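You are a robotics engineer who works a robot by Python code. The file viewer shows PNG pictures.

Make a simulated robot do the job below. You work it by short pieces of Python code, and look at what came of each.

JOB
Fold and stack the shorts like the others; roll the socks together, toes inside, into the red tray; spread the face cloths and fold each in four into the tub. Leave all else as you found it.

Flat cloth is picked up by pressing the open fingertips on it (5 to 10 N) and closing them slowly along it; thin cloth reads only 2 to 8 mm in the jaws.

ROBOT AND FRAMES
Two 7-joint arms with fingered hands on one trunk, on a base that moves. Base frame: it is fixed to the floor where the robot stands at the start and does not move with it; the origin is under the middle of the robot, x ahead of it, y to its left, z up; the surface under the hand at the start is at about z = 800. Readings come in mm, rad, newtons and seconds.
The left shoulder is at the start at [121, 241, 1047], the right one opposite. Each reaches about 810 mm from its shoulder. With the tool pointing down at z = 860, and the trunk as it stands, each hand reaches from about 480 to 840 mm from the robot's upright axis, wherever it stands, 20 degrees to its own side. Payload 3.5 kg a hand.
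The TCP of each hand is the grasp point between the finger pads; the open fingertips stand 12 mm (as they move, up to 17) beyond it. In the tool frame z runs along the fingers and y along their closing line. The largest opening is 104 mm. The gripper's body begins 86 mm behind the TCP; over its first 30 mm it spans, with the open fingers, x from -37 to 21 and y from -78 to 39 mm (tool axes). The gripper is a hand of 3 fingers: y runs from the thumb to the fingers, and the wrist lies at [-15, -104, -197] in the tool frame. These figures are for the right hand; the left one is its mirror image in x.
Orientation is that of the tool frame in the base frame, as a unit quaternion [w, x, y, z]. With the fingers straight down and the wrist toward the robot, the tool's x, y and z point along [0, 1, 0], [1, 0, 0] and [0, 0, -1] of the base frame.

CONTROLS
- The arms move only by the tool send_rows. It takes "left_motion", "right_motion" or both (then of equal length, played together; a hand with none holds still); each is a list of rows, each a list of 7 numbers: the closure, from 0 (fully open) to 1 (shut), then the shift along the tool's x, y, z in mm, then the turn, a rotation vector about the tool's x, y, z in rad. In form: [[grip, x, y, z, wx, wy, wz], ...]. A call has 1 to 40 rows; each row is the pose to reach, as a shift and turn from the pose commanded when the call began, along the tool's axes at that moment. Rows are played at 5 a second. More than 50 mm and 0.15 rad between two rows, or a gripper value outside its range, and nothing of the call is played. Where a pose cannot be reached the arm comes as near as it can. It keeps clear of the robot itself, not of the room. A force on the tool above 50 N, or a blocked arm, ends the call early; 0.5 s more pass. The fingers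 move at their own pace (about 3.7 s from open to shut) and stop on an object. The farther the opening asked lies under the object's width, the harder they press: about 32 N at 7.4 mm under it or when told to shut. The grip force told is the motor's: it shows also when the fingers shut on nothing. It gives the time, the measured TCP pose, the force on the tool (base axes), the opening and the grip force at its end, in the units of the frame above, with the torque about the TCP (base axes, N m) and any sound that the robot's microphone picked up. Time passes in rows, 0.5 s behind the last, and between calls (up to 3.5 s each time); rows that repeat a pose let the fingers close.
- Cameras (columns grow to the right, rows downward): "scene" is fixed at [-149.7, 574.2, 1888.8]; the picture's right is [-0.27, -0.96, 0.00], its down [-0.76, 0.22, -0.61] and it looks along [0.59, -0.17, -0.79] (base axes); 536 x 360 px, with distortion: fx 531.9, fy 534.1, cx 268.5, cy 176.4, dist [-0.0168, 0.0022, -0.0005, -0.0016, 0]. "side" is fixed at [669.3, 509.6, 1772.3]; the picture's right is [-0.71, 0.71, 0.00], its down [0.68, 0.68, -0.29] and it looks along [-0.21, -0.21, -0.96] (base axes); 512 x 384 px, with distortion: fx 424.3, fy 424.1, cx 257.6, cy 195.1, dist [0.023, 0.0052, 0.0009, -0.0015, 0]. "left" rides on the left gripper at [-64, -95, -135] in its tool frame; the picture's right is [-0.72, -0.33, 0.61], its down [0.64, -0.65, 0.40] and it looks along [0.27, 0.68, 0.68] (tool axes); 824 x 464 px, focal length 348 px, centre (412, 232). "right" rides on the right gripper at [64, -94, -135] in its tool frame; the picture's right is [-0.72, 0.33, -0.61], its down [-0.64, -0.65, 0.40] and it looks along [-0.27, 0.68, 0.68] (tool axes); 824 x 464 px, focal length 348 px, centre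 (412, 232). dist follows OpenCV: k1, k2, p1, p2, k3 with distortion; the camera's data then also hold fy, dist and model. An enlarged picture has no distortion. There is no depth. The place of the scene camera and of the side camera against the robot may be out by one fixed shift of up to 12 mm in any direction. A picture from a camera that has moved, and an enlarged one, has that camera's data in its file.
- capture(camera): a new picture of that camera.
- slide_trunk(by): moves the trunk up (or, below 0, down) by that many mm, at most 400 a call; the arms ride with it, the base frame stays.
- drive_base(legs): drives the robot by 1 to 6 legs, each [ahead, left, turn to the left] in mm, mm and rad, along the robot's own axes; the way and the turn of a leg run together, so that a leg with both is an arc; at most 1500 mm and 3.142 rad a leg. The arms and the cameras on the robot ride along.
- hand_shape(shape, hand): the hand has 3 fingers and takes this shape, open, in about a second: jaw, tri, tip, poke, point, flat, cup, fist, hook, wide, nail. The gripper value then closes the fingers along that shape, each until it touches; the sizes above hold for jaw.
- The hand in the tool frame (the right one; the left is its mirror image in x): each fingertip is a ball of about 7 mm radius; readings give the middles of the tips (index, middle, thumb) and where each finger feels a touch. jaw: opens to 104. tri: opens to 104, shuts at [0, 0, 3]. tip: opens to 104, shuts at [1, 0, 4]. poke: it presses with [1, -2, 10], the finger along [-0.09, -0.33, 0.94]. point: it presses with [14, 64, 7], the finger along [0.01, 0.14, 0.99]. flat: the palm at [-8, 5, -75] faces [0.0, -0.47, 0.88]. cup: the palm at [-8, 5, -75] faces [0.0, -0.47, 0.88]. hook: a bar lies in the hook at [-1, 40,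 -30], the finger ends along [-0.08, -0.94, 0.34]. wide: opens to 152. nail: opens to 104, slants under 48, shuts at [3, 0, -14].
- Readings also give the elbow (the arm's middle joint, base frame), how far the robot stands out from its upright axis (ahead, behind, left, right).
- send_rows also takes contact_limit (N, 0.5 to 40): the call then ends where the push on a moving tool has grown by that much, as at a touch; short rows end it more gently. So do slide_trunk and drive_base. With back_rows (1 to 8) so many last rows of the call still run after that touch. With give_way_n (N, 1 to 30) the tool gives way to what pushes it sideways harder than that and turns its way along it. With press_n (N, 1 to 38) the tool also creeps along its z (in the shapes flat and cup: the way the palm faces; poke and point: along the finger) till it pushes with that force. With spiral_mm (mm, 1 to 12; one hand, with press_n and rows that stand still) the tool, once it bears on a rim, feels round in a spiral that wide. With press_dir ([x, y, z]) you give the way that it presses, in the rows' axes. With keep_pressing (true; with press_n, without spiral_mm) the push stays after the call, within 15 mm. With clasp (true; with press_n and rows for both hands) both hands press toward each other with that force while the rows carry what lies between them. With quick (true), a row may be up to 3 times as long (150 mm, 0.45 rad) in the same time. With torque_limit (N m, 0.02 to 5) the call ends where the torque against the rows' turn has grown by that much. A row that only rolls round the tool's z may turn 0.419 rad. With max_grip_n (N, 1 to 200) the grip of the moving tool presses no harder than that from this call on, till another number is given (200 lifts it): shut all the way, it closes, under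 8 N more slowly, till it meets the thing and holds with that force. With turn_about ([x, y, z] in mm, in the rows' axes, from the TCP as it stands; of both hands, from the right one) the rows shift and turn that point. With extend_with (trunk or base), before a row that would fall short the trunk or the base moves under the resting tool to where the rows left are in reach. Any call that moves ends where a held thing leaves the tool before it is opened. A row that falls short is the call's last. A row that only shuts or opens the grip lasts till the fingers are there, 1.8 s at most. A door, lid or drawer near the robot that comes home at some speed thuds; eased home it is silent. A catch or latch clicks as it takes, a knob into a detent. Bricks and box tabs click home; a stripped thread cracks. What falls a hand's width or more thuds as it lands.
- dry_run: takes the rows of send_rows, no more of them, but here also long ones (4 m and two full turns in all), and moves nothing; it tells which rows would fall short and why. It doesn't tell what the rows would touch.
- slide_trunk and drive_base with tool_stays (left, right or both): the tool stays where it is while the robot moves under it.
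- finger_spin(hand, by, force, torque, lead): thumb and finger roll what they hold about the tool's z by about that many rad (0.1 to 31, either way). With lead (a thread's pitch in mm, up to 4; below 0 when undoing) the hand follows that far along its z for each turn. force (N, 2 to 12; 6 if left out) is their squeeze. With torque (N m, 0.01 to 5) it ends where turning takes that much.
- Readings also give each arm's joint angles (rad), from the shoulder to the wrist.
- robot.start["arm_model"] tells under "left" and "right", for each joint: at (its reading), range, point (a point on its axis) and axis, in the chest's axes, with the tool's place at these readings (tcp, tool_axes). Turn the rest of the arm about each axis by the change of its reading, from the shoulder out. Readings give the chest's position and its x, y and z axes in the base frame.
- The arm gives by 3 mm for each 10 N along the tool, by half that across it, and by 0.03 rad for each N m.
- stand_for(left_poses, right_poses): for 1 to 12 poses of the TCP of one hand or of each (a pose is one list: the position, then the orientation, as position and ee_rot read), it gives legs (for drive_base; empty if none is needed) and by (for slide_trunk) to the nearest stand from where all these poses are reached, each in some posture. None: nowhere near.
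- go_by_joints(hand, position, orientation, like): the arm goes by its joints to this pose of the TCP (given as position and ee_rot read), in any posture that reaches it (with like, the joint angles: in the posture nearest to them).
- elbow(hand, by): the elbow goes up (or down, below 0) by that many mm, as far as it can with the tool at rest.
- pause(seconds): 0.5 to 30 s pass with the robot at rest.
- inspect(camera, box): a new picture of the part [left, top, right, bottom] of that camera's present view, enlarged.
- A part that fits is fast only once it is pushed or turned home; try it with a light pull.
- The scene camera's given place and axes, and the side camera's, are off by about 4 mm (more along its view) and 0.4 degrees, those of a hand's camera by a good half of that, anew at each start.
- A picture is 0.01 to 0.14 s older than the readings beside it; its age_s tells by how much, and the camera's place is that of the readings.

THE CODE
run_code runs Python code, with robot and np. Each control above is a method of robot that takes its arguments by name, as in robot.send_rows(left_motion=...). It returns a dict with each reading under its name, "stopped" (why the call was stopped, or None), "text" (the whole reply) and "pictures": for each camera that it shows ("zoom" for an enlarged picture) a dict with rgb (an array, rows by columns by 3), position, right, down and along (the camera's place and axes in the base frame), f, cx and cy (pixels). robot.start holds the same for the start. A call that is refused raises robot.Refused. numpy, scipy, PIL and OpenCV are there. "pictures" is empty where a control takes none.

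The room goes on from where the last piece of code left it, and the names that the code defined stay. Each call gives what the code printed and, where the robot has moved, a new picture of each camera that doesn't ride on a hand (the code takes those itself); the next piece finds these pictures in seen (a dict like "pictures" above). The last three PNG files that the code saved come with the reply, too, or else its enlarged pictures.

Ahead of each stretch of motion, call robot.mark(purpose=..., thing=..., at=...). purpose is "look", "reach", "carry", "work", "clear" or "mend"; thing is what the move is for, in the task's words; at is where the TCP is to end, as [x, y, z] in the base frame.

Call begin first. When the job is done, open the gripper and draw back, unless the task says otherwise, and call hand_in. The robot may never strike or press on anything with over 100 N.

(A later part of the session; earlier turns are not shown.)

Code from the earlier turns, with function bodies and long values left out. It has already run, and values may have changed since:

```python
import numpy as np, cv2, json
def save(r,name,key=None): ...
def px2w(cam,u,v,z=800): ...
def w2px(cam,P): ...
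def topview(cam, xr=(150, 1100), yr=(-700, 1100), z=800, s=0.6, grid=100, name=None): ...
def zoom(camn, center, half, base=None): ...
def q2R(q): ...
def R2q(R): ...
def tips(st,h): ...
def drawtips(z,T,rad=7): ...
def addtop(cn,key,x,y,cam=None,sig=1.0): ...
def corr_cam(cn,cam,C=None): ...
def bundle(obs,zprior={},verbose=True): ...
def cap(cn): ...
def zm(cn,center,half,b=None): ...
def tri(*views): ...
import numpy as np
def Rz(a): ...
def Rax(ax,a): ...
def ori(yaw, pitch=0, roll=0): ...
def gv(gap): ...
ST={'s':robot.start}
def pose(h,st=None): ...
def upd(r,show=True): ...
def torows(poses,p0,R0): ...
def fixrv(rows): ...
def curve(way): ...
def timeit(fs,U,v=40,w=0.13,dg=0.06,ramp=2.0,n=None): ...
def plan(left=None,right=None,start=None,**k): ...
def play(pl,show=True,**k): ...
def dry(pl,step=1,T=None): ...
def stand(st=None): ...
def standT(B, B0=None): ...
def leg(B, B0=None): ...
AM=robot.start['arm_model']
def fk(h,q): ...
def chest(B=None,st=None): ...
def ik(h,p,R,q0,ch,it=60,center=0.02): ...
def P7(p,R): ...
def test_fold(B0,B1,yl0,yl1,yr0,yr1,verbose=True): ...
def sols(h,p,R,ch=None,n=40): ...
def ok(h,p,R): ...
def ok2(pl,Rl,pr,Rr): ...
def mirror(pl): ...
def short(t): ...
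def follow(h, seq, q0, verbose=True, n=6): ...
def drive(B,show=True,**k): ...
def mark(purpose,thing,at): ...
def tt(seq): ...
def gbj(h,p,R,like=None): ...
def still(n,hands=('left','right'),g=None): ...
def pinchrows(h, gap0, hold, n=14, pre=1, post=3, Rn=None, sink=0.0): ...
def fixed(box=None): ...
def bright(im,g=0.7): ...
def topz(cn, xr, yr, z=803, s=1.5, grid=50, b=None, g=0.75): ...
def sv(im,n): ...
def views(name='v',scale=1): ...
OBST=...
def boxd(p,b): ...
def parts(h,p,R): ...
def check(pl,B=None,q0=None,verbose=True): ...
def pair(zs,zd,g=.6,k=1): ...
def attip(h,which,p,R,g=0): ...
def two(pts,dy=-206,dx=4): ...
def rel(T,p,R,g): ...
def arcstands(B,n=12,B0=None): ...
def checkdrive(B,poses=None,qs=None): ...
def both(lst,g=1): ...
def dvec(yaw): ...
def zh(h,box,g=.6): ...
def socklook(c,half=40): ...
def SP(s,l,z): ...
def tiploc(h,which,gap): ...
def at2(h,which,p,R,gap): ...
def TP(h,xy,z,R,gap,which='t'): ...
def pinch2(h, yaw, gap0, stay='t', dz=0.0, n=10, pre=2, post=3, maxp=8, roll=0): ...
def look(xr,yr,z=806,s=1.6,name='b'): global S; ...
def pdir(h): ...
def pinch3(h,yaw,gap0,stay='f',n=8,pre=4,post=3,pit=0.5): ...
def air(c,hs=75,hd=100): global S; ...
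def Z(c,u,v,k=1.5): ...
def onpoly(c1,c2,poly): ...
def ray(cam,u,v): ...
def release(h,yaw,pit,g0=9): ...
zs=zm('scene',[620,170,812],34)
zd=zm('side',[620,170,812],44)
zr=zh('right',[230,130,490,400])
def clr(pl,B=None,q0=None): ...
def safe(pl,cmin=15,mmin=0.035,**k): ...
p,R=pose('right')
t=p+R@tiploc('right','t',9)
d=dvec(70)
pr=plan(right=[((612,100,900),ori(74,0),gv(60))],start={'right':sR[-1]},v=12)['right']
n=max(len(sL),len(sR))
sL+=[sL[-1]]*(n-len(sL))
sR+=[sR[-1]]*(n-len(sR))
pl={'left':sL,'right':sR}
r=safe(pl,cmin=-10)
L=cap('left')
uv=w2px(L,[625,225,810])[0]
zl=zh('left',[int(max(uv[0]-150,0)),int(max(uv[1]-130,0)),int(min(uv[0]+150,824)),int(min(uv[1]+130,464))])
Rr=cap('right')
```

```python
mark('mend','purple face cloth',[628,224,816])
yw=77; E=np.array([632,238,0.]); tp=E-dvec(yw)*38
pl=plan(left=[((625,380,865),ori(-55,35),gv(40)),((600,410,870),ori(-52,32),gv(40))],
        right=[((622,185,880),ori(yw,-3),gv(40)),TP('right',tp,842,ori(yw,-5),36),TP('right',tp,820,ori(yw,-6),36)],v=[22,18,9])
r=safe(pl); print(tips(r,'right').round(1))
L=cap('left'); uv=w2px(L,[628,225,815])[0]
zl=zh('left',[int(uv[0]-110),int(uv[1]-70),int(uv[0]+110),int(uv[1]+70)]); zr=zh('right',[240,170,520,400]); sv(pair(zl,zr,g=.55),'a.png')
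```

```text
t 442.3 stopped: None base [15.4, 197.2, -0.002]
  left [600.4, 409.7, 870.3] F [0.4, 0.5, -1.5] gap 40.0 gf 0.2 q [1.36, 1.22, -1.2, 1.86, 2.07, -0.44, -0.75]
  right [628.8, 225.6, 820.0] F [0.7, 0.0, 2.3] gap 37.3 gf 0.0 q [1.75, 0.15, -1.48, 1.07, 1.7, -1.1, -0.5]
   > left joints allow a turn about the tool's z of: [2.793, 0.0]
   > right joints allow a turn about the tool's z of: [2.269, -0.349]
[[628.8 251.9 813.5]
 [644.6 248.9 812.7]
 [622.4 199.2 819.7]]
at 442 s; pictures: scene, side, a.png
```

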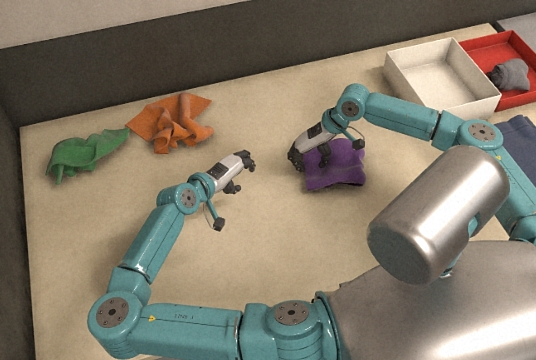

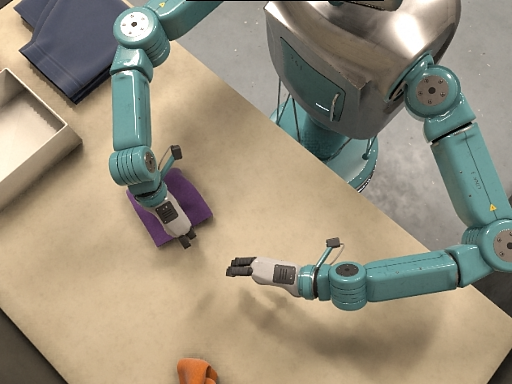

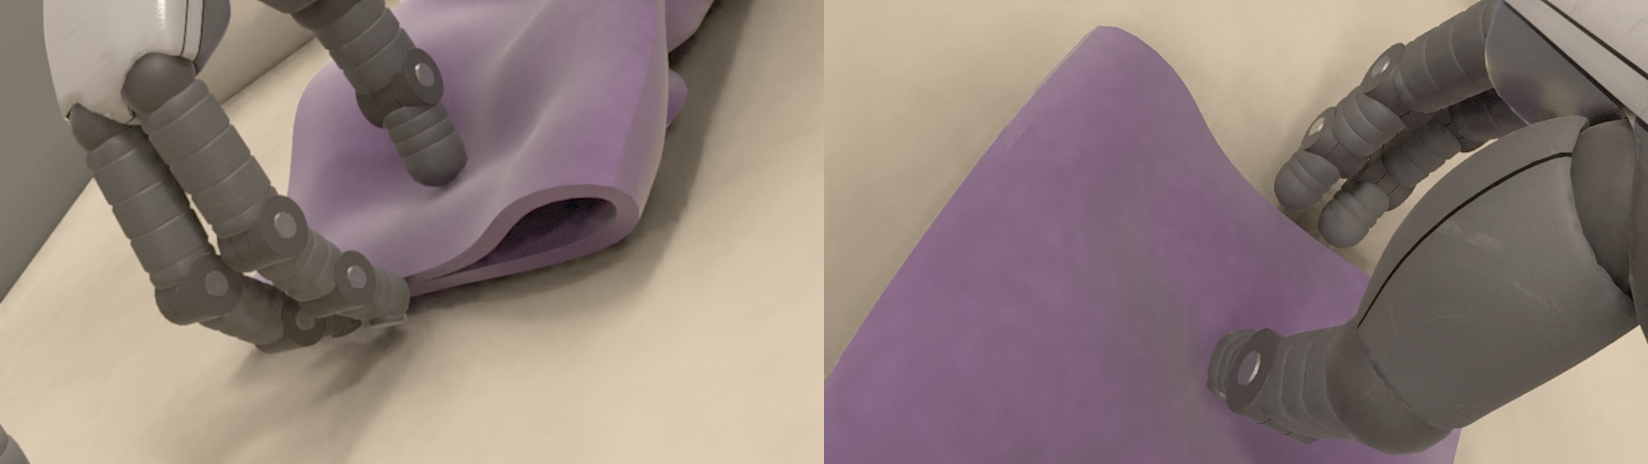

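```python
t0=np.array([622.4,199.2,818.6]); seq=[]
gl=[36,36]+list(np.linspace(36,0,10)[1:])
for i,g in enumerate(gl):
    ge=max(g+(2 if i>1 else 0),7); dz=[-7.5,-9.3][i] if i<2 else -9.3
    pit=max(np.degrees(np.arcsin(dz/(ge+14))),-26)
    a=at2('right','t',t0,ori(yw,pit),ge); seq.append((a[0],a[1],gv(g)))
seq+=[(seq[-1][0],seq[-1][1],1.0)]*3
r=safe({'right':seq},max_grip_n=15); print(tips(r,'right').round(1),r['right_fingertips'])
zl=zh('left',[int(uv[0]-110),int(uv[1]-70),int(uv[0]+110),int(uv[1]+70)]); zr=zh('right',[240,170,520,400]); sv(pair(zl,zr,g=.55),'a.png')
```

```text
t 445.5 stopped: None base [15.4, 197.2, -0.002]
  left [600.3, 409.6, 870.2] F [0.7, 0.5, -1.0] gap 40.0 gf 0.0 q [1.36, 1.22, -1.2, 1.86, 2.07, -0.44, -0.75]
  right [624.3, 210.0, 816.8] F [1.2, 1.2, 3.1] gap 17.9 gf 15.0 q [1.85, -0.11, -1.61, 0.72, 1.7, -1.38, -0.53]
   > right joints allow a turn about the tool's z of: [1.745, -0.175]
[[620.1 221.9 807.7]
 [637.1 218.6 808.9]
 [622.2 202.  821.1]] [[6.7, 13.6, 3.5], [-10.6, 13.6, 2.0], [0.3, -9.3, -0.2]]
at 446 s; pictures: scene, side, a.png
```

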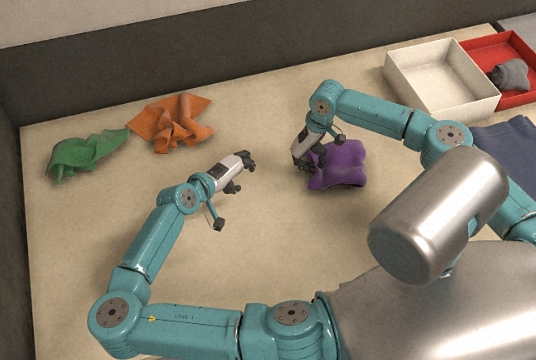

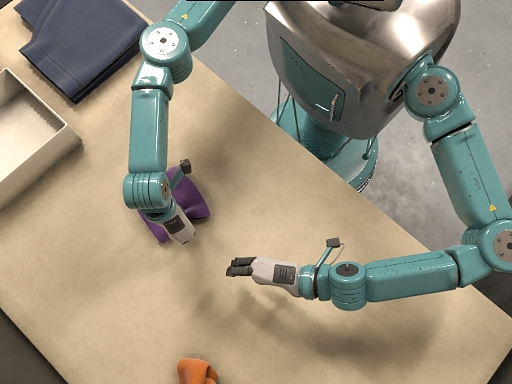

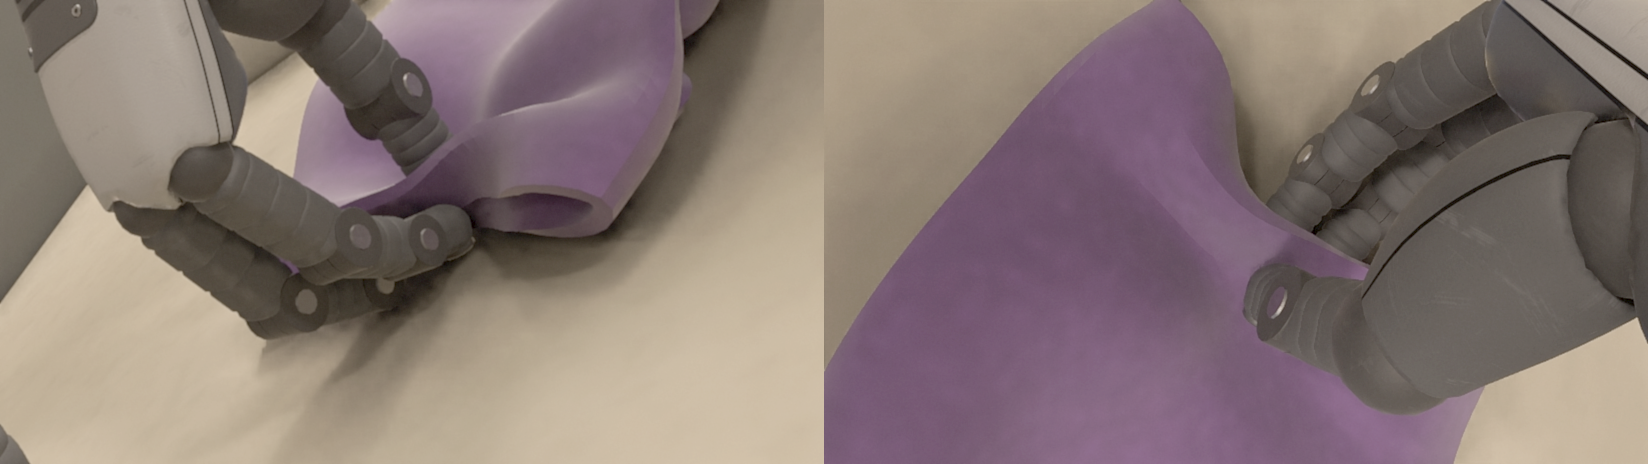

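```python
H=np.array([600,98,818.]); d=dvec(yw)
def arcp(a,rad): return H+d*rad*np.cos(np.radians(a))+np.array([0,0,rad*np.sin(np.radians(a))])
pl=plan(right=[(arcp(15,114),ori(yw,-22),1),(arcp(45,114),ori(yw,-14),1),(arcp(80,114),ori(yw,-4),1)],v=14)
r=safe(pl); print(r['right_fingertips'])
L=cap('left'); uv=w2px(L,[618,160,850])[0]
zl=zh('left',[int(uv[0]-150),int(max(uv[1]-110,0)),int(uv[0]+150),int(uv[1]+110)]); Rr=cap('right'); sv(pair(zl,Rr,g=.55),'a.png')
look((480,760),(20,320),z=807,s=2.5)
```

```text
t 448.6 stopped: None base [15.4, 197.2, -0.002]
  left [600.5, 409.6, 870.0] F [0.8, 1.2, -0.9] gap 40.0 gf 0.0 q [1.36, 1.21, -1.2, 1.86, 2.08, -0.44, -0.75]
  right [603.7, 116.9, 929.6] F [0.6, -0.1, -0.4] gap 12.7 gf 15.3 q [1.92, 0.52, -1.4, 1.41, 1.83, -1.26, -0.46]
   > right joints allow a turn about the tool's z of: [3.142, -1.047]
[[4.8, 13.1, 3.5], [-11.1, 13.7, 2.8], [-0.4, -7.7, 1.2]]
at 449 s; pictures: scene, side, a.png, b.png
```

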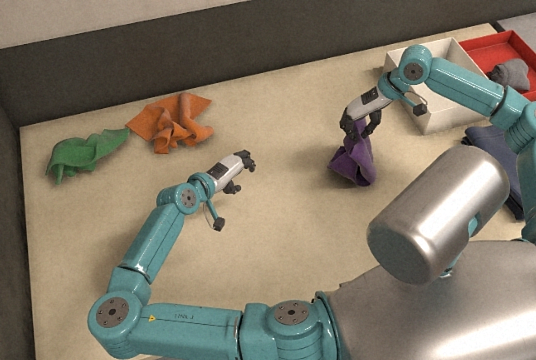

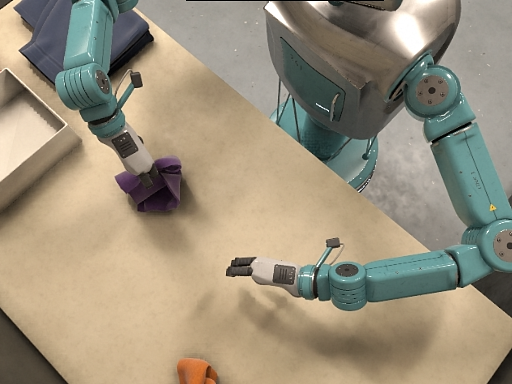

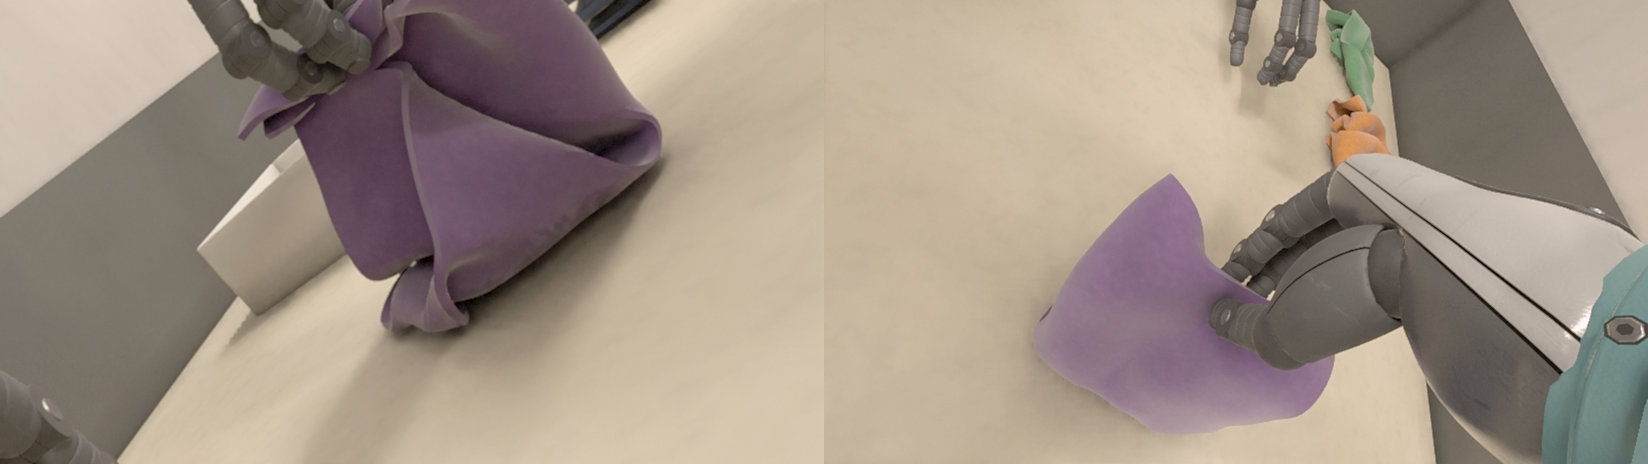

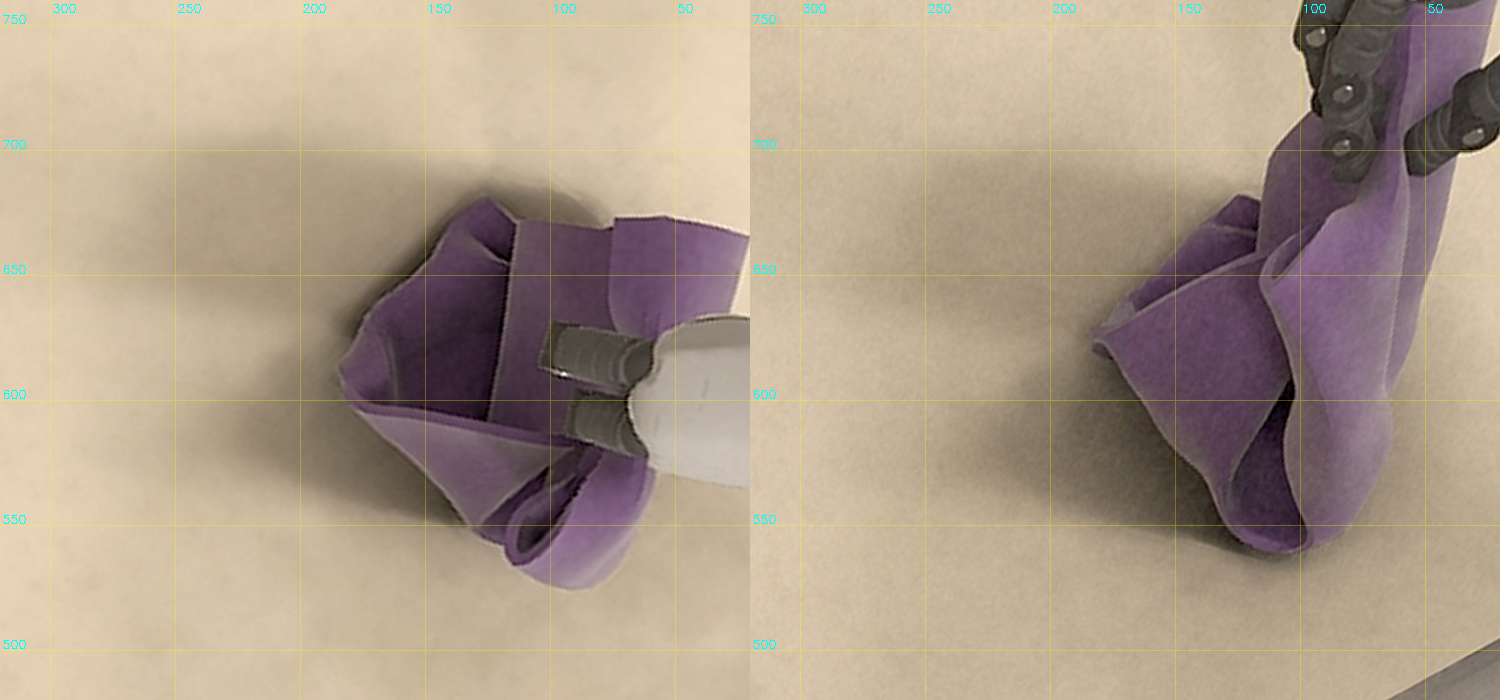

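```python
L=cap('left'); uv=w2px(L,[598,120,915])[0]; print(uv)
zl=zh('left',[int(uv[0]-90),int(max(uv[1]-60,0)),int(uv[0]+90),int(uv[1]+60)]); sv(cv2.resize(bright(zl['rgb'],.5),None,fx=1.6,fy=1.6,interpolation=cv2.INTER_CUBIC),'a.png')
zs=zm('scene',[600,120,890],34); zd=zm('side',[600,120,890],40); sv(pair(zs,zd,k=1.5,g=.5),'b.png')
```

```text
[530.25389588  34.19991972]
at 449 s; pictures: a.png, b.png
```

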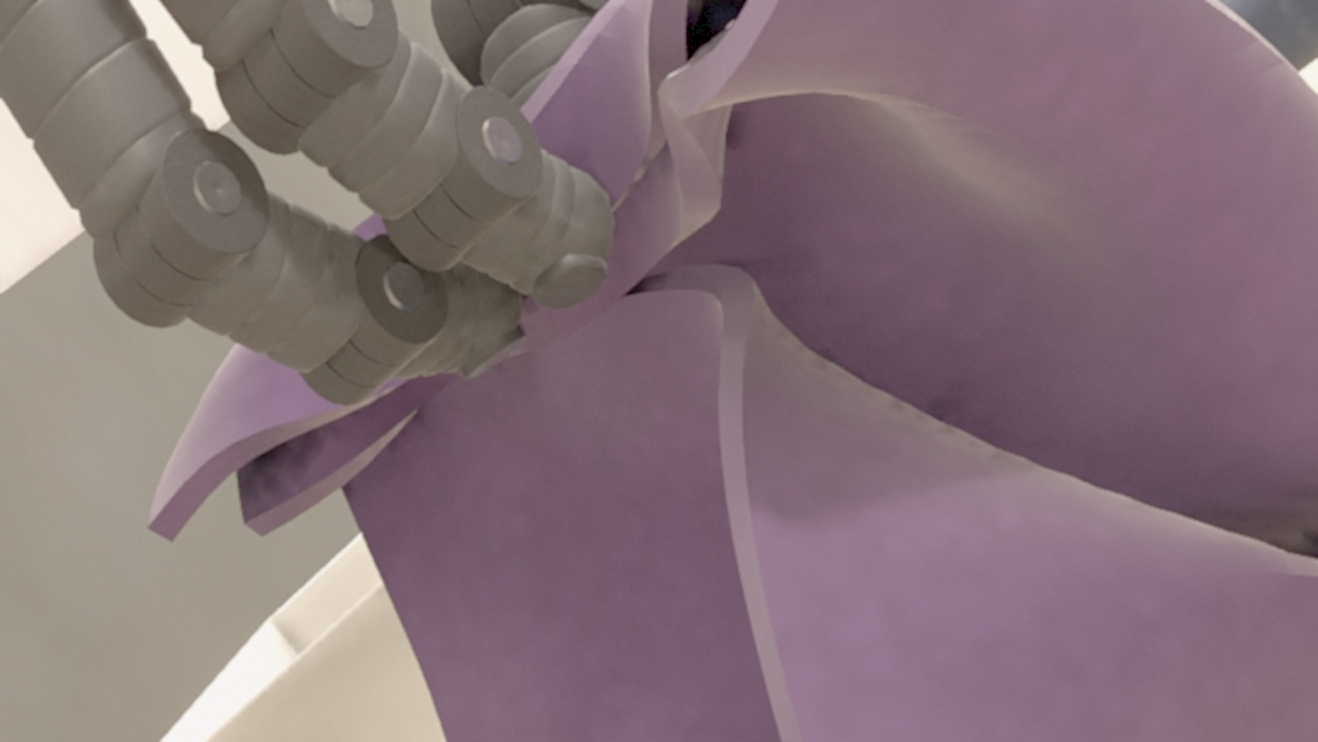

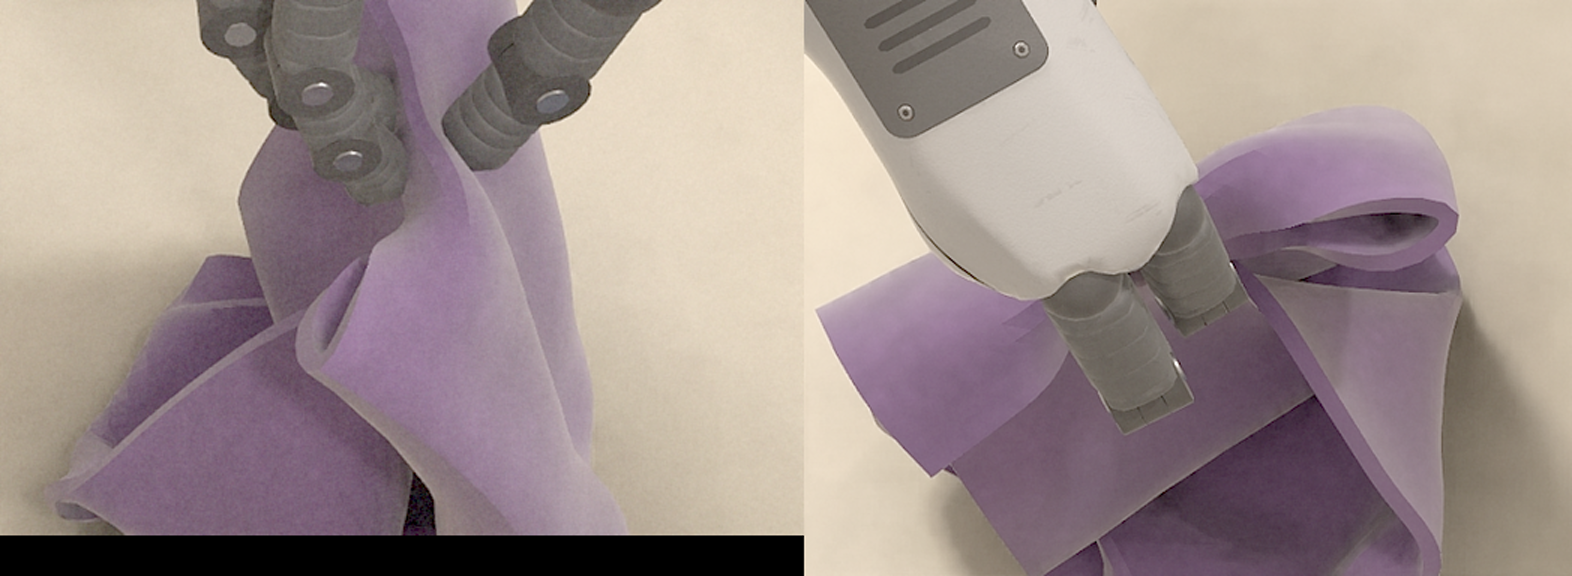

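```python
mark('mend','purple face cloth',[570,200,1070])
pl=plan(left=[((560,370,980),ori(-55,42),gv(42)),((530,310,1085),ori(-60,52),gv(44))],
        right=[((585,125,1000),ori(92,10),1),((545,130,1070),ori(116,26),1)],v=20,w=0.1)
r=safe(pl); print(r['right_fingertips'])
_=robot.capture(camera='left')
L,Rr,zs,zd=air([560,160,1010],75,95)
```

```text
t 452.1 stopped: None base [15.4, 197.2, -0.002]
  left [530.2, 310.4, 1085.6] F [0.5, 1.2, -2.1] gap 43.0 gf 0.0 q [1.68, 1.22, -1.11, 2.19, 1.95, -0.31, -0.23]
  right [546.2, 129.4, 1070.0] F [0.6, -0.8, -0.9] gap 12.4 gf 14.5 q [1.88, 0.4, -1.02, 1.05, 2.4, -1.69, -1.08]
   > left joints allow a turn about the tool's z of: [0.0, 0.0]
   > right joints allow a turn about the tool's z of: [3.665, -0.349]
[[5.4, 14.3, 4.3], [-11.4, 11.7, 3.1], [3.2, -5.2, 0.2]]
at 453 s; pictures: scene, side, a.png, b.png
```

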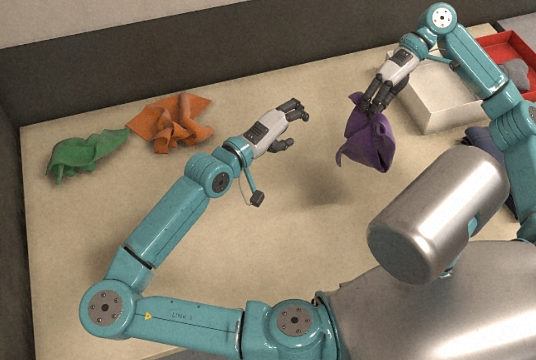

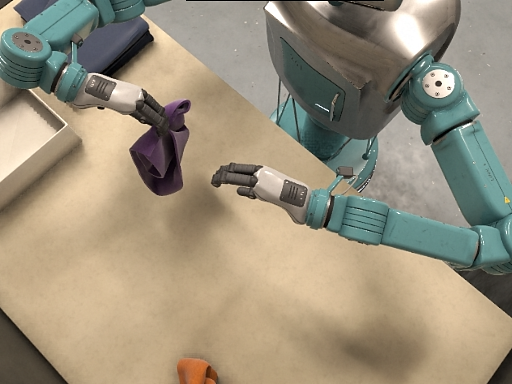

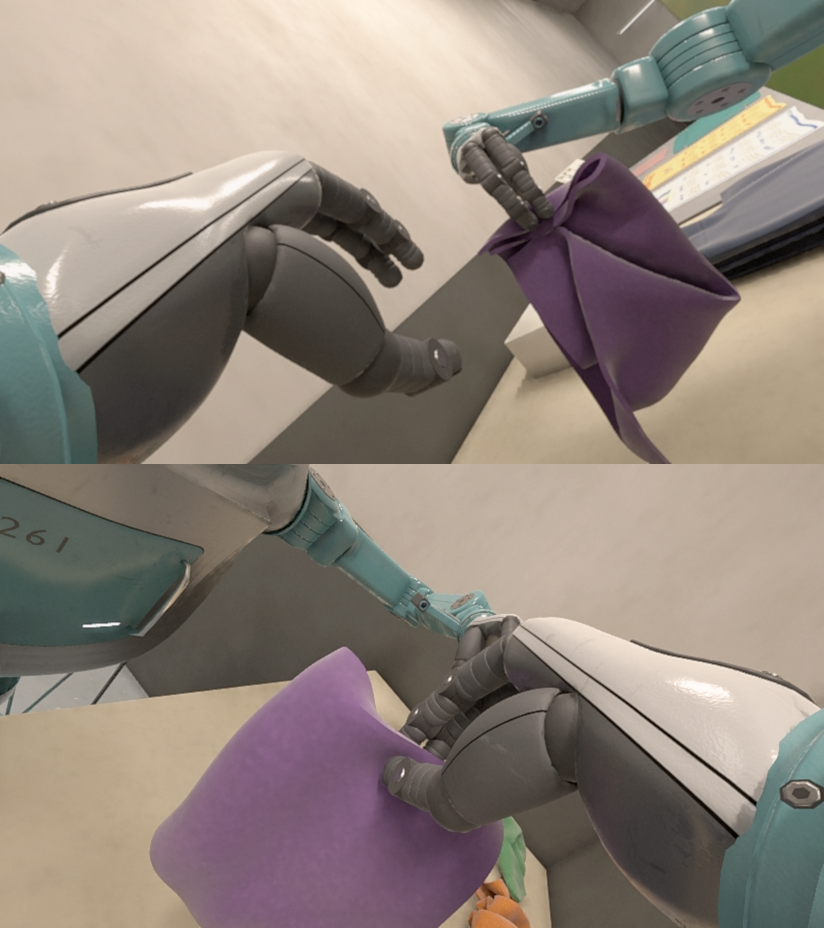

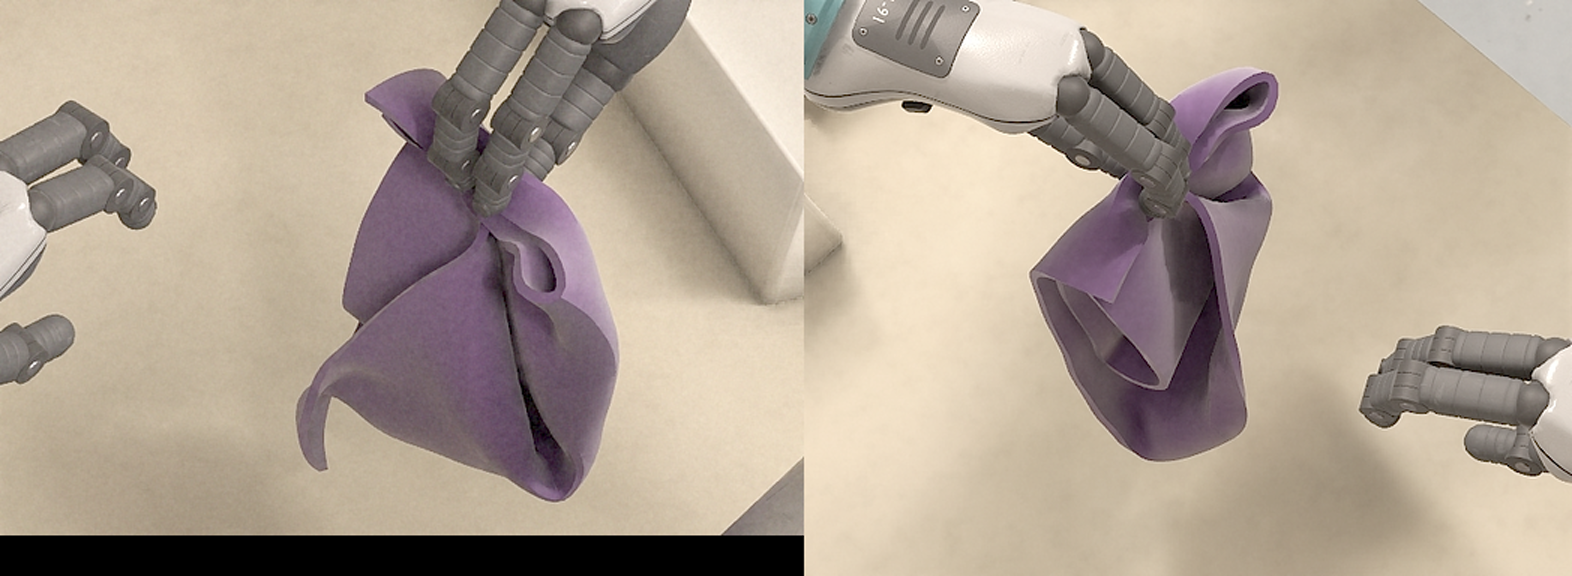

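```python
L,Rr,zs,zd=air([580,160,930],60,75)
zl=zh('left',[540,320,760,464]); sv(bright(zl['rgb'],.5),'c.png')
```

```text
at 453 s; pictures: a.png, b.png, c.png
```

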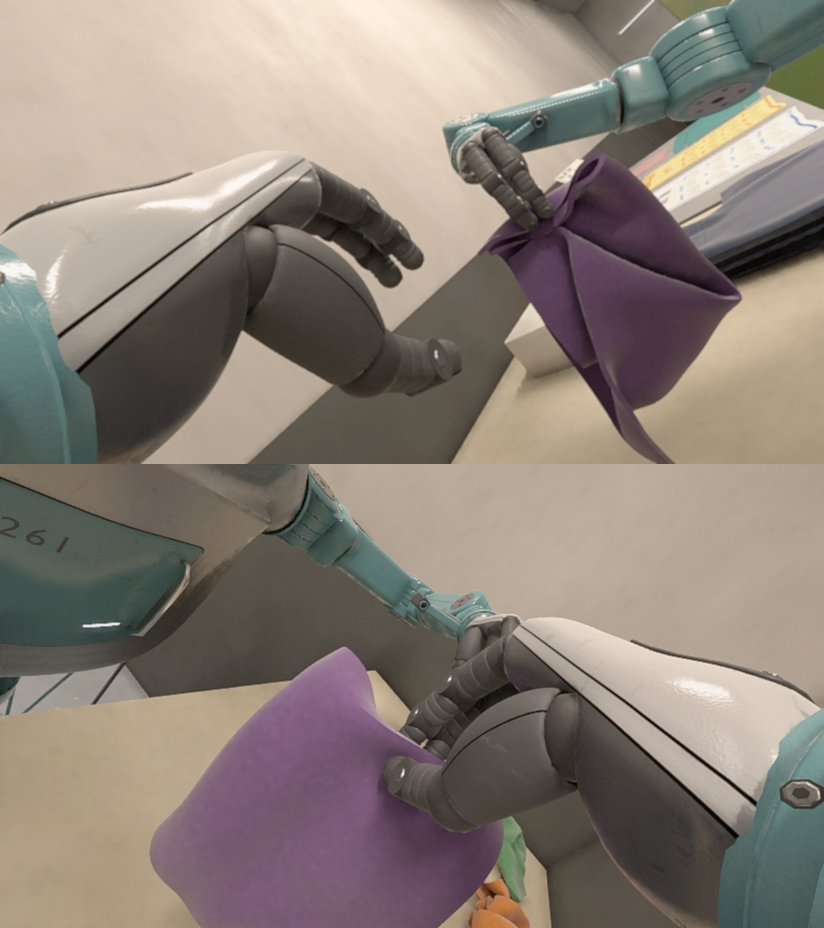

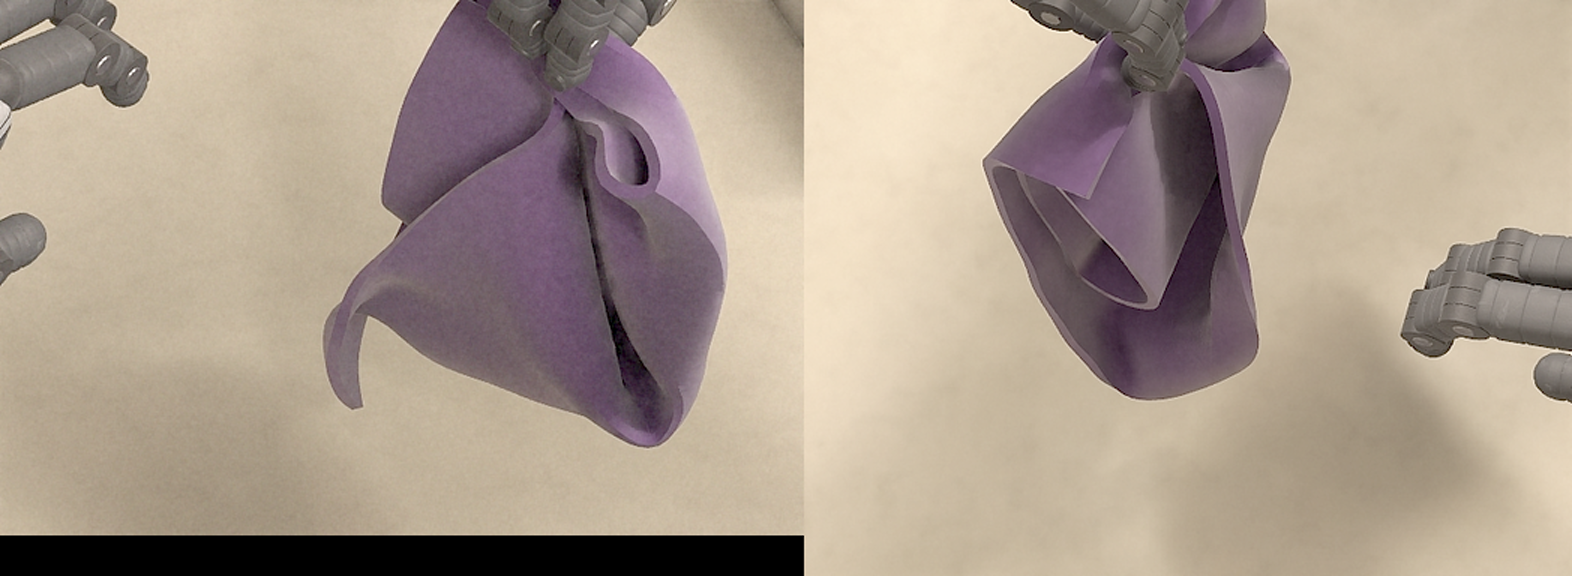

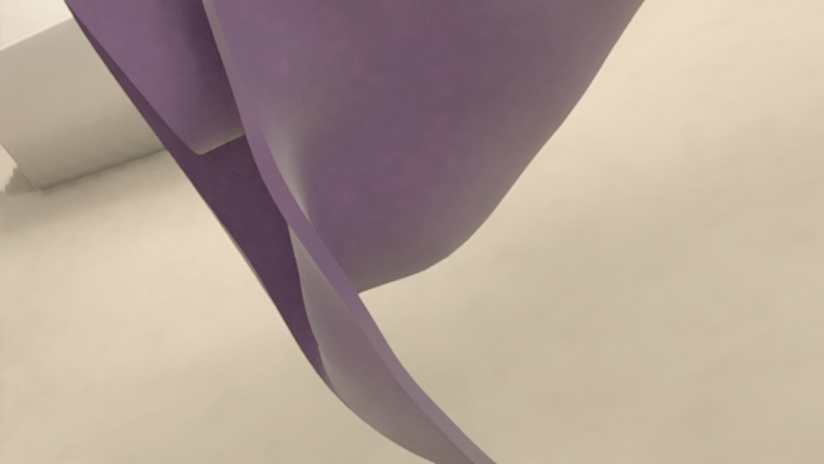

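```python
poly=[(215,0),(255,140),(300,220),(360,320),(420,400),(490,464),(560,525),(640,590)]
for uv in[(400,238),(352,295),(340,325),(337,355),(346,385),(359,406)]: print(uv,onpoly(Z(zs,*uv),zl,poly))
poly2=[(230,220),(290,330),(330,395),(380,435),(435,464),(520,510),(600,560)]
for uv in[(326,325),(326,355),(338,390)]: print('far',uv,onpoly(Z(zs,*uv),zl,poly2))
print(tri(Z(zd,1140,398),(zl,335,398)), tri(Z(zd,1257,355),(zl,320,255)))
```

```text
(400, 238) (array([552.4, 179.1, 984.3]), 0.0)
(352, 295) (array([567.3, 185.5, 939.6]), 0.0)
(340, 325) (array([571.2, 186.3, 919.1]), 0.1)
(337, 355) (array([577.9, 181.9, 892.9]), 0.1)
(346, 385) (array([584.5, 172.8, 864.7]), 0.1)
(359, 406) (array([589.5, 163.2, 842.9]), 0.1)
far (326, 325) (array([606.5, 173.4, 874. ]), 0.0)
far (326, 355) (array([600.9, 174.4, 863.5]), 0.1)
far (338, 390) (array([595.3, 169.8, 847.4]), 0.1)
(array([621.7, 155.5, 861. ]), [0.6, 0.6]) (array([573.2, 193.3, 924.8]), [7.3, 7.3])
at 453 s; pictures: none, as the robot has not moved
```

```python
Rl=ori(35,0,-78); G=np.array([648,156,975.])
pl=plan(left=[((560,275,1030),ori(-20,35,-45),gv(44)),(G-Rl[:,2]*78,Rl,gv(44))],right=[((568,135,1130),ori(102,26),1),((590,140,1180),ori(88,26),1)],v=16,w=0.1)
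check(pl); print(len(pl['left']))
r=safe(pl)
_=robot.capture(camera='left')
L,Rr,zs,zd=air([630,170,1000],55,70)
```

```text
left clearance (-6, 'elbow', 'table', 19) joint margin (np.float64(0.22), 4, 13) ikerr 0 q_end [ 1.03  0.41 -0.83  2.26 -0.04 -1.31  2.25]
right clearance (156, 'elbow', 'stack', 0) joint margin (np.float64(0.32), 6, 0) ikerr 0 q_end [ 2.13  0.42 -1.06  1.01  2.26 -1.43 -0.69]
20
left clearance (-6, 'elbow', 'table', 19) joint margin (np.float64(0.22), 4, 13) ikerr 0 q_end [ 1.03  0.41 -0.83  2.26 -0.04 -1.31  2.25]
right clearance (156, 'elbow', 'stack', 0) joint margin (np.float64(0.32), 6, 0) ikerr 0 q_end [ 2.13  0.42 -1.06  1.01  2.26 -1.43 -0.69]
Traceback (most recent call last):
  File "code148", line 5, in <module>
    r=safe(pl)
  File "code139", line 15, in safe
    check(pl); raise RuntimeError('path not clear: nothing moved')
               ^^^^^^^^^^^^^^^^^^^^^^^^^^^^^^^^^^^^^^^^^^^^^^^^^^^
RuntimeError: path not clear: nothing moved
at 453 s; pictures: none, as the robot has not moved
```

```python
print(ST['s']['left_elbow'])
for wp in [((570,290,1050),ori(-25,20,-20)),((580,290,1040),ori(-10,10,-35)),((580,290,1040),ori(-30,10,-40)),((590,280,1030),ori(0,0,-45))]:
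  for rl in(-78,-68):
    Rl=ori(35,0,rl)
    pl=plan(left=[(wp[0],wp[1],gv(44)),(G-Rl[:,2]*78,Rl,gv(44)),(G,Rl,gv(44))],v=16,w=0.1); print(wp[0],rl,len(pl['left']),end=' '); check(pl)
```

```text
[260.0, 712.0, 1043.0]
(570, 290, 1050) -78 28 left clearance (70, 'elbow', 'table', 24) joint margin (np.float64(0.23), 4, 17) ikerr 0 q_end [ 1.4   0.38 -1.25  1.97 -0.06 -1.24  2.65]
(570, 290, 1050) -68 27 left clearance (122, 'elbow', 'table', 26) joint margin (np.float64(0.27), 4, 16) ikerr 0 q_end [ 1.6   0.38 -1.35  1.95  0.19 -1.33  2.61]
(580, 290, 1040) -78 28 left clearance (86, 'elbow', 'table', 25) joint margin (np.float64(0.24), 4, 18) ikerr 0 q_end [ 1.46  0.4  -1.32  1.97 -0.04 -1.25  2.72]
(580, 290, 1040) -68 27 left clearance (136, 'elbow', 'table', 26) joint margin (np.float64(0.28), 4, 17) ikerr 0 q_end [ 1.65  0.39 -1.41  1.95  0.21 -1.32  2.66]
(580, 290, 1040) -78 29 left clearance (79, 'elbow', 'table', 26) joint margin (np.float64(0.25), 4, 20) ikerr 0 q_end [ 1.44  0.39 -1.29  1.97 -0.05 -1.25  2.69]
(580, 290, 1040) -68 29 left clearance (146, 'elbow', 'table', 28) joint margin (np.float64(0.28), 4, 20) ikerr 0 q_end [ 1.69  0.4  -1.45  1.95  0.23 -1.32  2.7 ]
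(590, 280, 1030) -78 29 left clearance (95, 'elbow', 'table', 26) joint margin (np.float64(0.24), 7, 25) ikerr 0 q_end [ 1.5   0.4  -1.36  1.97 -0.03 -1.25  2.76]
(590, 280, 1030) -68 27 left clearance (143, 'elbow', 'table', 26) joint margin (np.float64(0.28), 4, 19) ikerr 0 q_end [ 1.68  0.39 -1.44  1.95  0.22 -1.32  2.69]
at 453 s; pictures: none, as the robot has not moved
```

```python
Rl=ori(33,0,-70)
pl=plan(left=[((575,292,1045),ori(-20,17,-25),gv(44)),(G-Rl[:,2]*80,Rl,gv(44))],right=[((568,135,1130),ori(102,26),1),((590,140,1180),ori(88,26),1)],v=16,w=0.11)
r=safe(pl,cmin=50); print(r['left_elbow'])
_=robot.capture(camera='left')
L,Rr,zs,zd=air([630,170,1000],55,70)
```

```text
t 457.7 stopped: None base [15.4, 197.2, -0.002]
  left [607.3, 219.4, 1002.7] F [-0.2, 1.8, -2.1] gap 43.0 gf 0.2 q [1.6, 0.64, -1.29, 2.23, 0.27, -1.33, 2.61]
  right [589.2, 140.0, 1180.2] F [0.8, -0.6, -1.0] gap 12.2 gf 14.3 q [2.14, 0.43, -1.09, 1.01, 2.28, -1.41, -0.69]
   > left joints allow a turn about the tool's z of: [1.396, -1.222]
   > right joints allow a turn about the tool's z of: [2.793, -0.349]
[385.0, 594.0, 995.0]
at 458 s; pictures: scene, side, a.png, b.png
```

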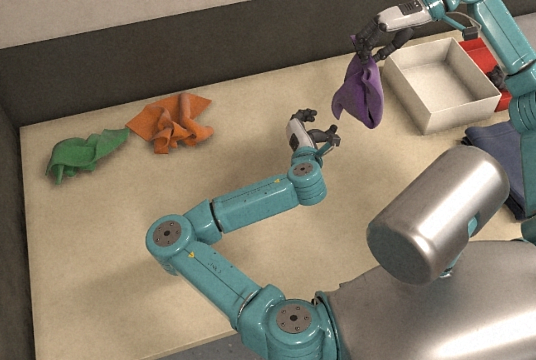

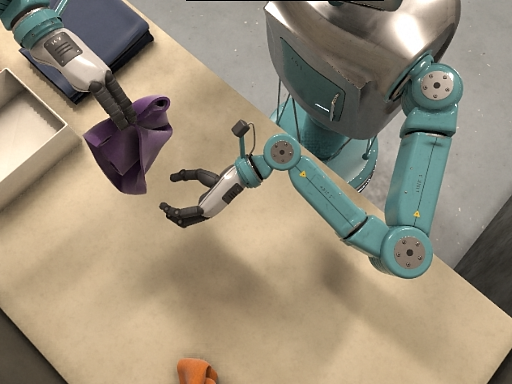

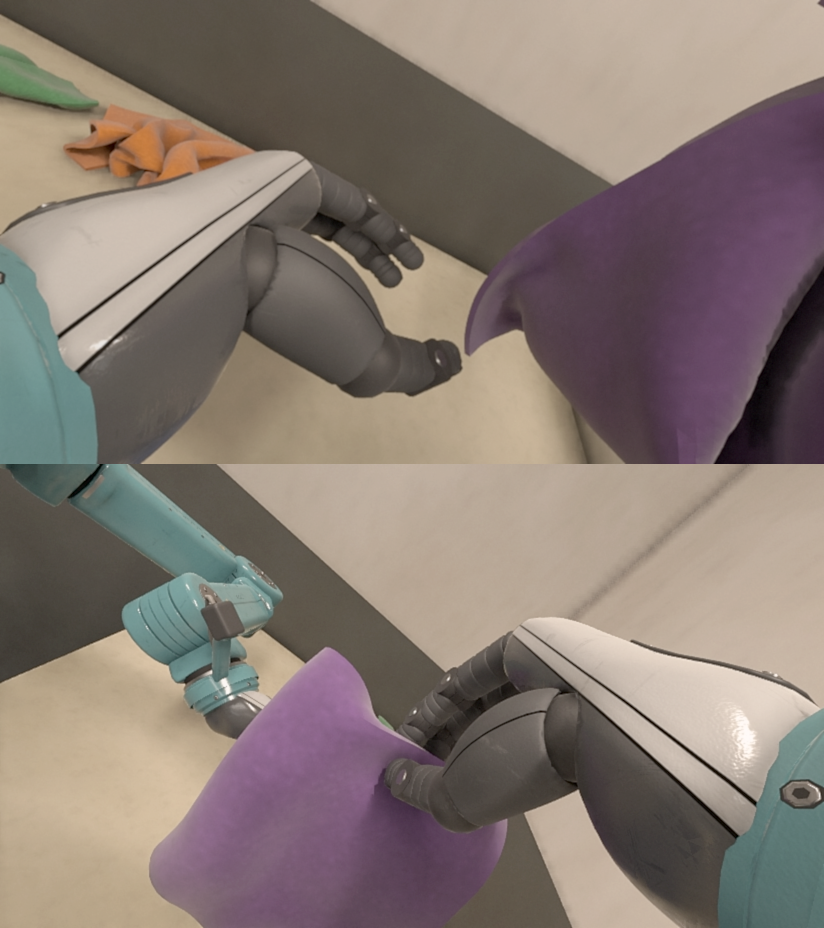

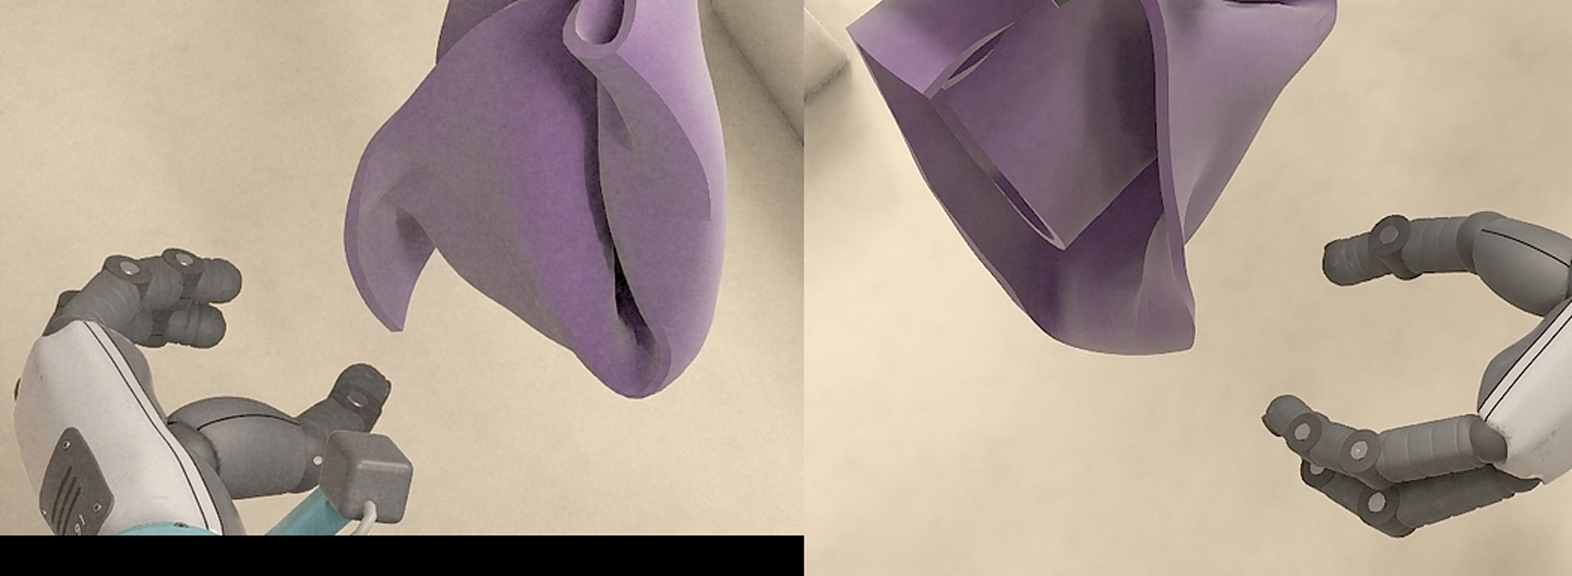

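```python
L=cap('left'); zl=zh('left',[420,220,600,380]); zs=zm('scene',[630,150,990],30); zd=zm('side',[630,150,990],45)
sv(pair(zl,zs,g=.5),'a.png'); sv(bright(zd['rgb'],.5),'b.png')
```

```text
at 458 s; pictures: a.png, b.png
```

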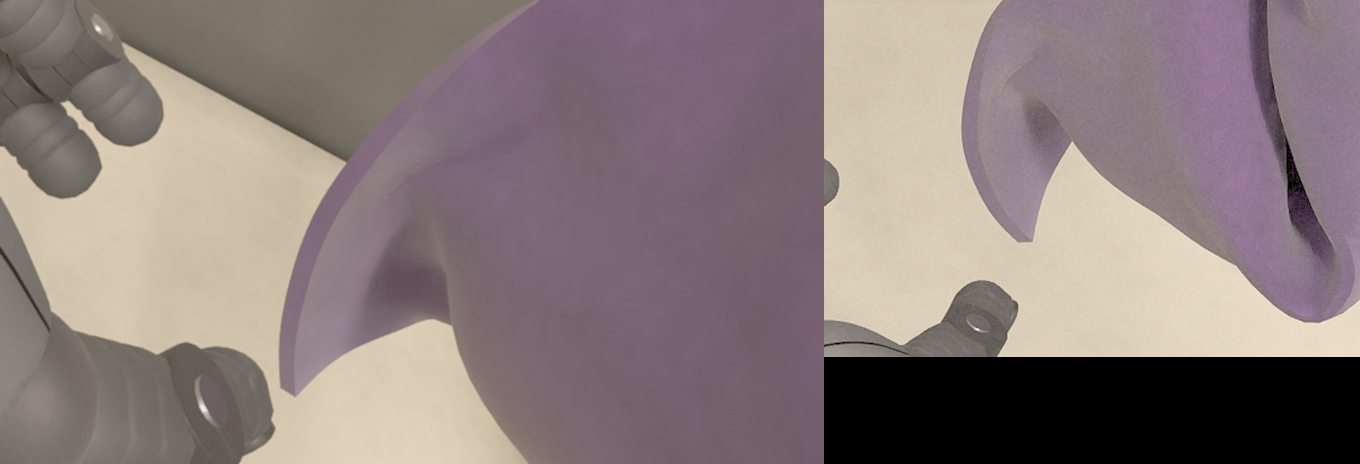

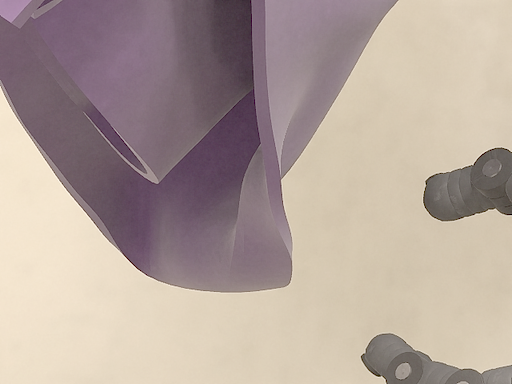

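```python
print('tip',tri((zl,290,392),(zs,202,241)))
poly=[(290,392),(287,330),(303,260),(335,190),(385,125),(440,70),(530,5)]
for uv in[(172,210),(152,165),(146,120),(152,65),(175,15)]: P=onpoly((zs,*uv),zl,poly); print('near',P,w2px(zd,P[0]).round())
poly=[(295,395),(340,355),(390,333),(430,320),(455,325)]
for uv in[(215,200),(230,170),(248,143)]: P=onpoly((zs,*uv),zl,poly); print('far',P,w2px(zd,P[0]).round())
```

```text
tip (array([652.6, 157.5, 947.2]), [0.0, 0.0])
near (array([652.9, 167.9, 962.3]), 0.0) [[261. 298.]]
near (array([658.7, 173. , 975.5]), 0.0) [[247. 308.]]
near (array([688.3, 162.4, 961.4]), 0.0) [[174. 356.]]
near (array([772.4, 122.5, 892.9]), 0.0) [[-13. 485.]]
near (array([ 625.2,  188.7, 1066.6]), 0.0) [[284. 187.]]
far (array([647. , 158.1, 969.2]), 0.1) [[250. 262.]]
far (array([730.1, 112.4, 886.4]), 0.0) [[ 64. 393.]]
far (array([666.1, 141.2, 968.1]), 0.0) [[178. 267.]]
at 458 s; pictures: none, as the robot has not moved
```

```python
poly=[(290,392),(287,330),(303,260),(335,190),(385,125),(440,70),(530,5)]
for uv in[(274,175),(288,232),(289,282)]: print('near',uv,onpoly((zd,*uv),zl,poly))
for P in[(643.6,149.6,953),(644,160.6,975),(642,172,1003),(659,154,973),(669,128,971)]: print(P,w2px(zl,P)[0].round(),w2px(zs,P)[0].round(),w2px(zd,P)[0].round())
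for z in(947,953,960,967): print(z,px2w(zl,290,392,z).round(1),px2w(zs,202,241,z).round(1),w2px(zd,px2w(zl,290,392,z))[0].round())
```

```text
near (274, 175) (array([ 625.6,  186.3, 1067.8]), 2.1)
near (288, 232) (array([ 633.1,  190.1, 1041.4]), 0.1)
near (289, 282) (array([642.4, 179.5, 984.8]), 0.2)
(643.6, 149.6, 953) [331. 423.] [242. 244.] [254. 253.]
(644, 160.6, 975) [345. 344.] [213. 195.] [257. 256.]
(642, 172, 1003) [376. 245.] [187. 135.] [262. 250.]
(659, 154, 973) [363. 316.] [216. 157.] [213. 274.]
(669, 128, 971) [446. 341.] [290. 119.] [146. 245.]
947 [652.8 157.3 947. ] [652.8 157.4 947. ] [253. 290.]
953 [646.2 160.9 953. ] [647.6 160.  953. ] [269. 280.]
960 [638.5 165.2 960. ] [641.6 163.  960. ] [288. 267.]
967 [630.8 169.4 967. ] [635.5 166.1 967. ] [308. 255.]
at 458 s; pictures: none, as the robot has not moved
```

```python
Rl=ori(36,-6,-72); G=np.array([654,163,979.])
pl=plan(left=[(G-Rl[:,2]*35,Rl,gv(32)),(G,Rl,gv(30))],v=14)
seq=pl['left']+[(G,Rl,gv(g)) for g in(23,16,9,3)]+[(G,Rl,1.0)]*4
r=safe({'left':seq},cmin=50,max_grip_n=18); print(r['left_fingertips'])
L=cap('left'); zl=zh('left',[330,200,570,400]); zs=zm('scene',[645,160,985],30); sv(pair(zl,zs,g=.5),'a.png')
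```

```text
t 463.3 stopped: None base [15.4, 197.2, -0.002]
  left [654.3, 162.6, 978.8] F [-0.6, 2.3, -2.0] gap 8.1 gf 18.0 q [1.55, 0.39, -1.29, 1.94, 0.2, -1.31, 2.67]
  right [589.5, 140.0, 1180.0] F [0.4, -0.4, -1.1] gap 12.2 gf 14.9 q [2.14, 0.43, -1.09, 1.01, 2.28, -1.41, -0.69]
   > left joints allow a turn about the tool's z of: [1.745, -1.571]
[[-6.6, 8.9, 2.6], [11.2, 8.3, 2.1], [-1.0, -4.7, 0.2]]
at 463 s; pictures: scene, side, a.png
```

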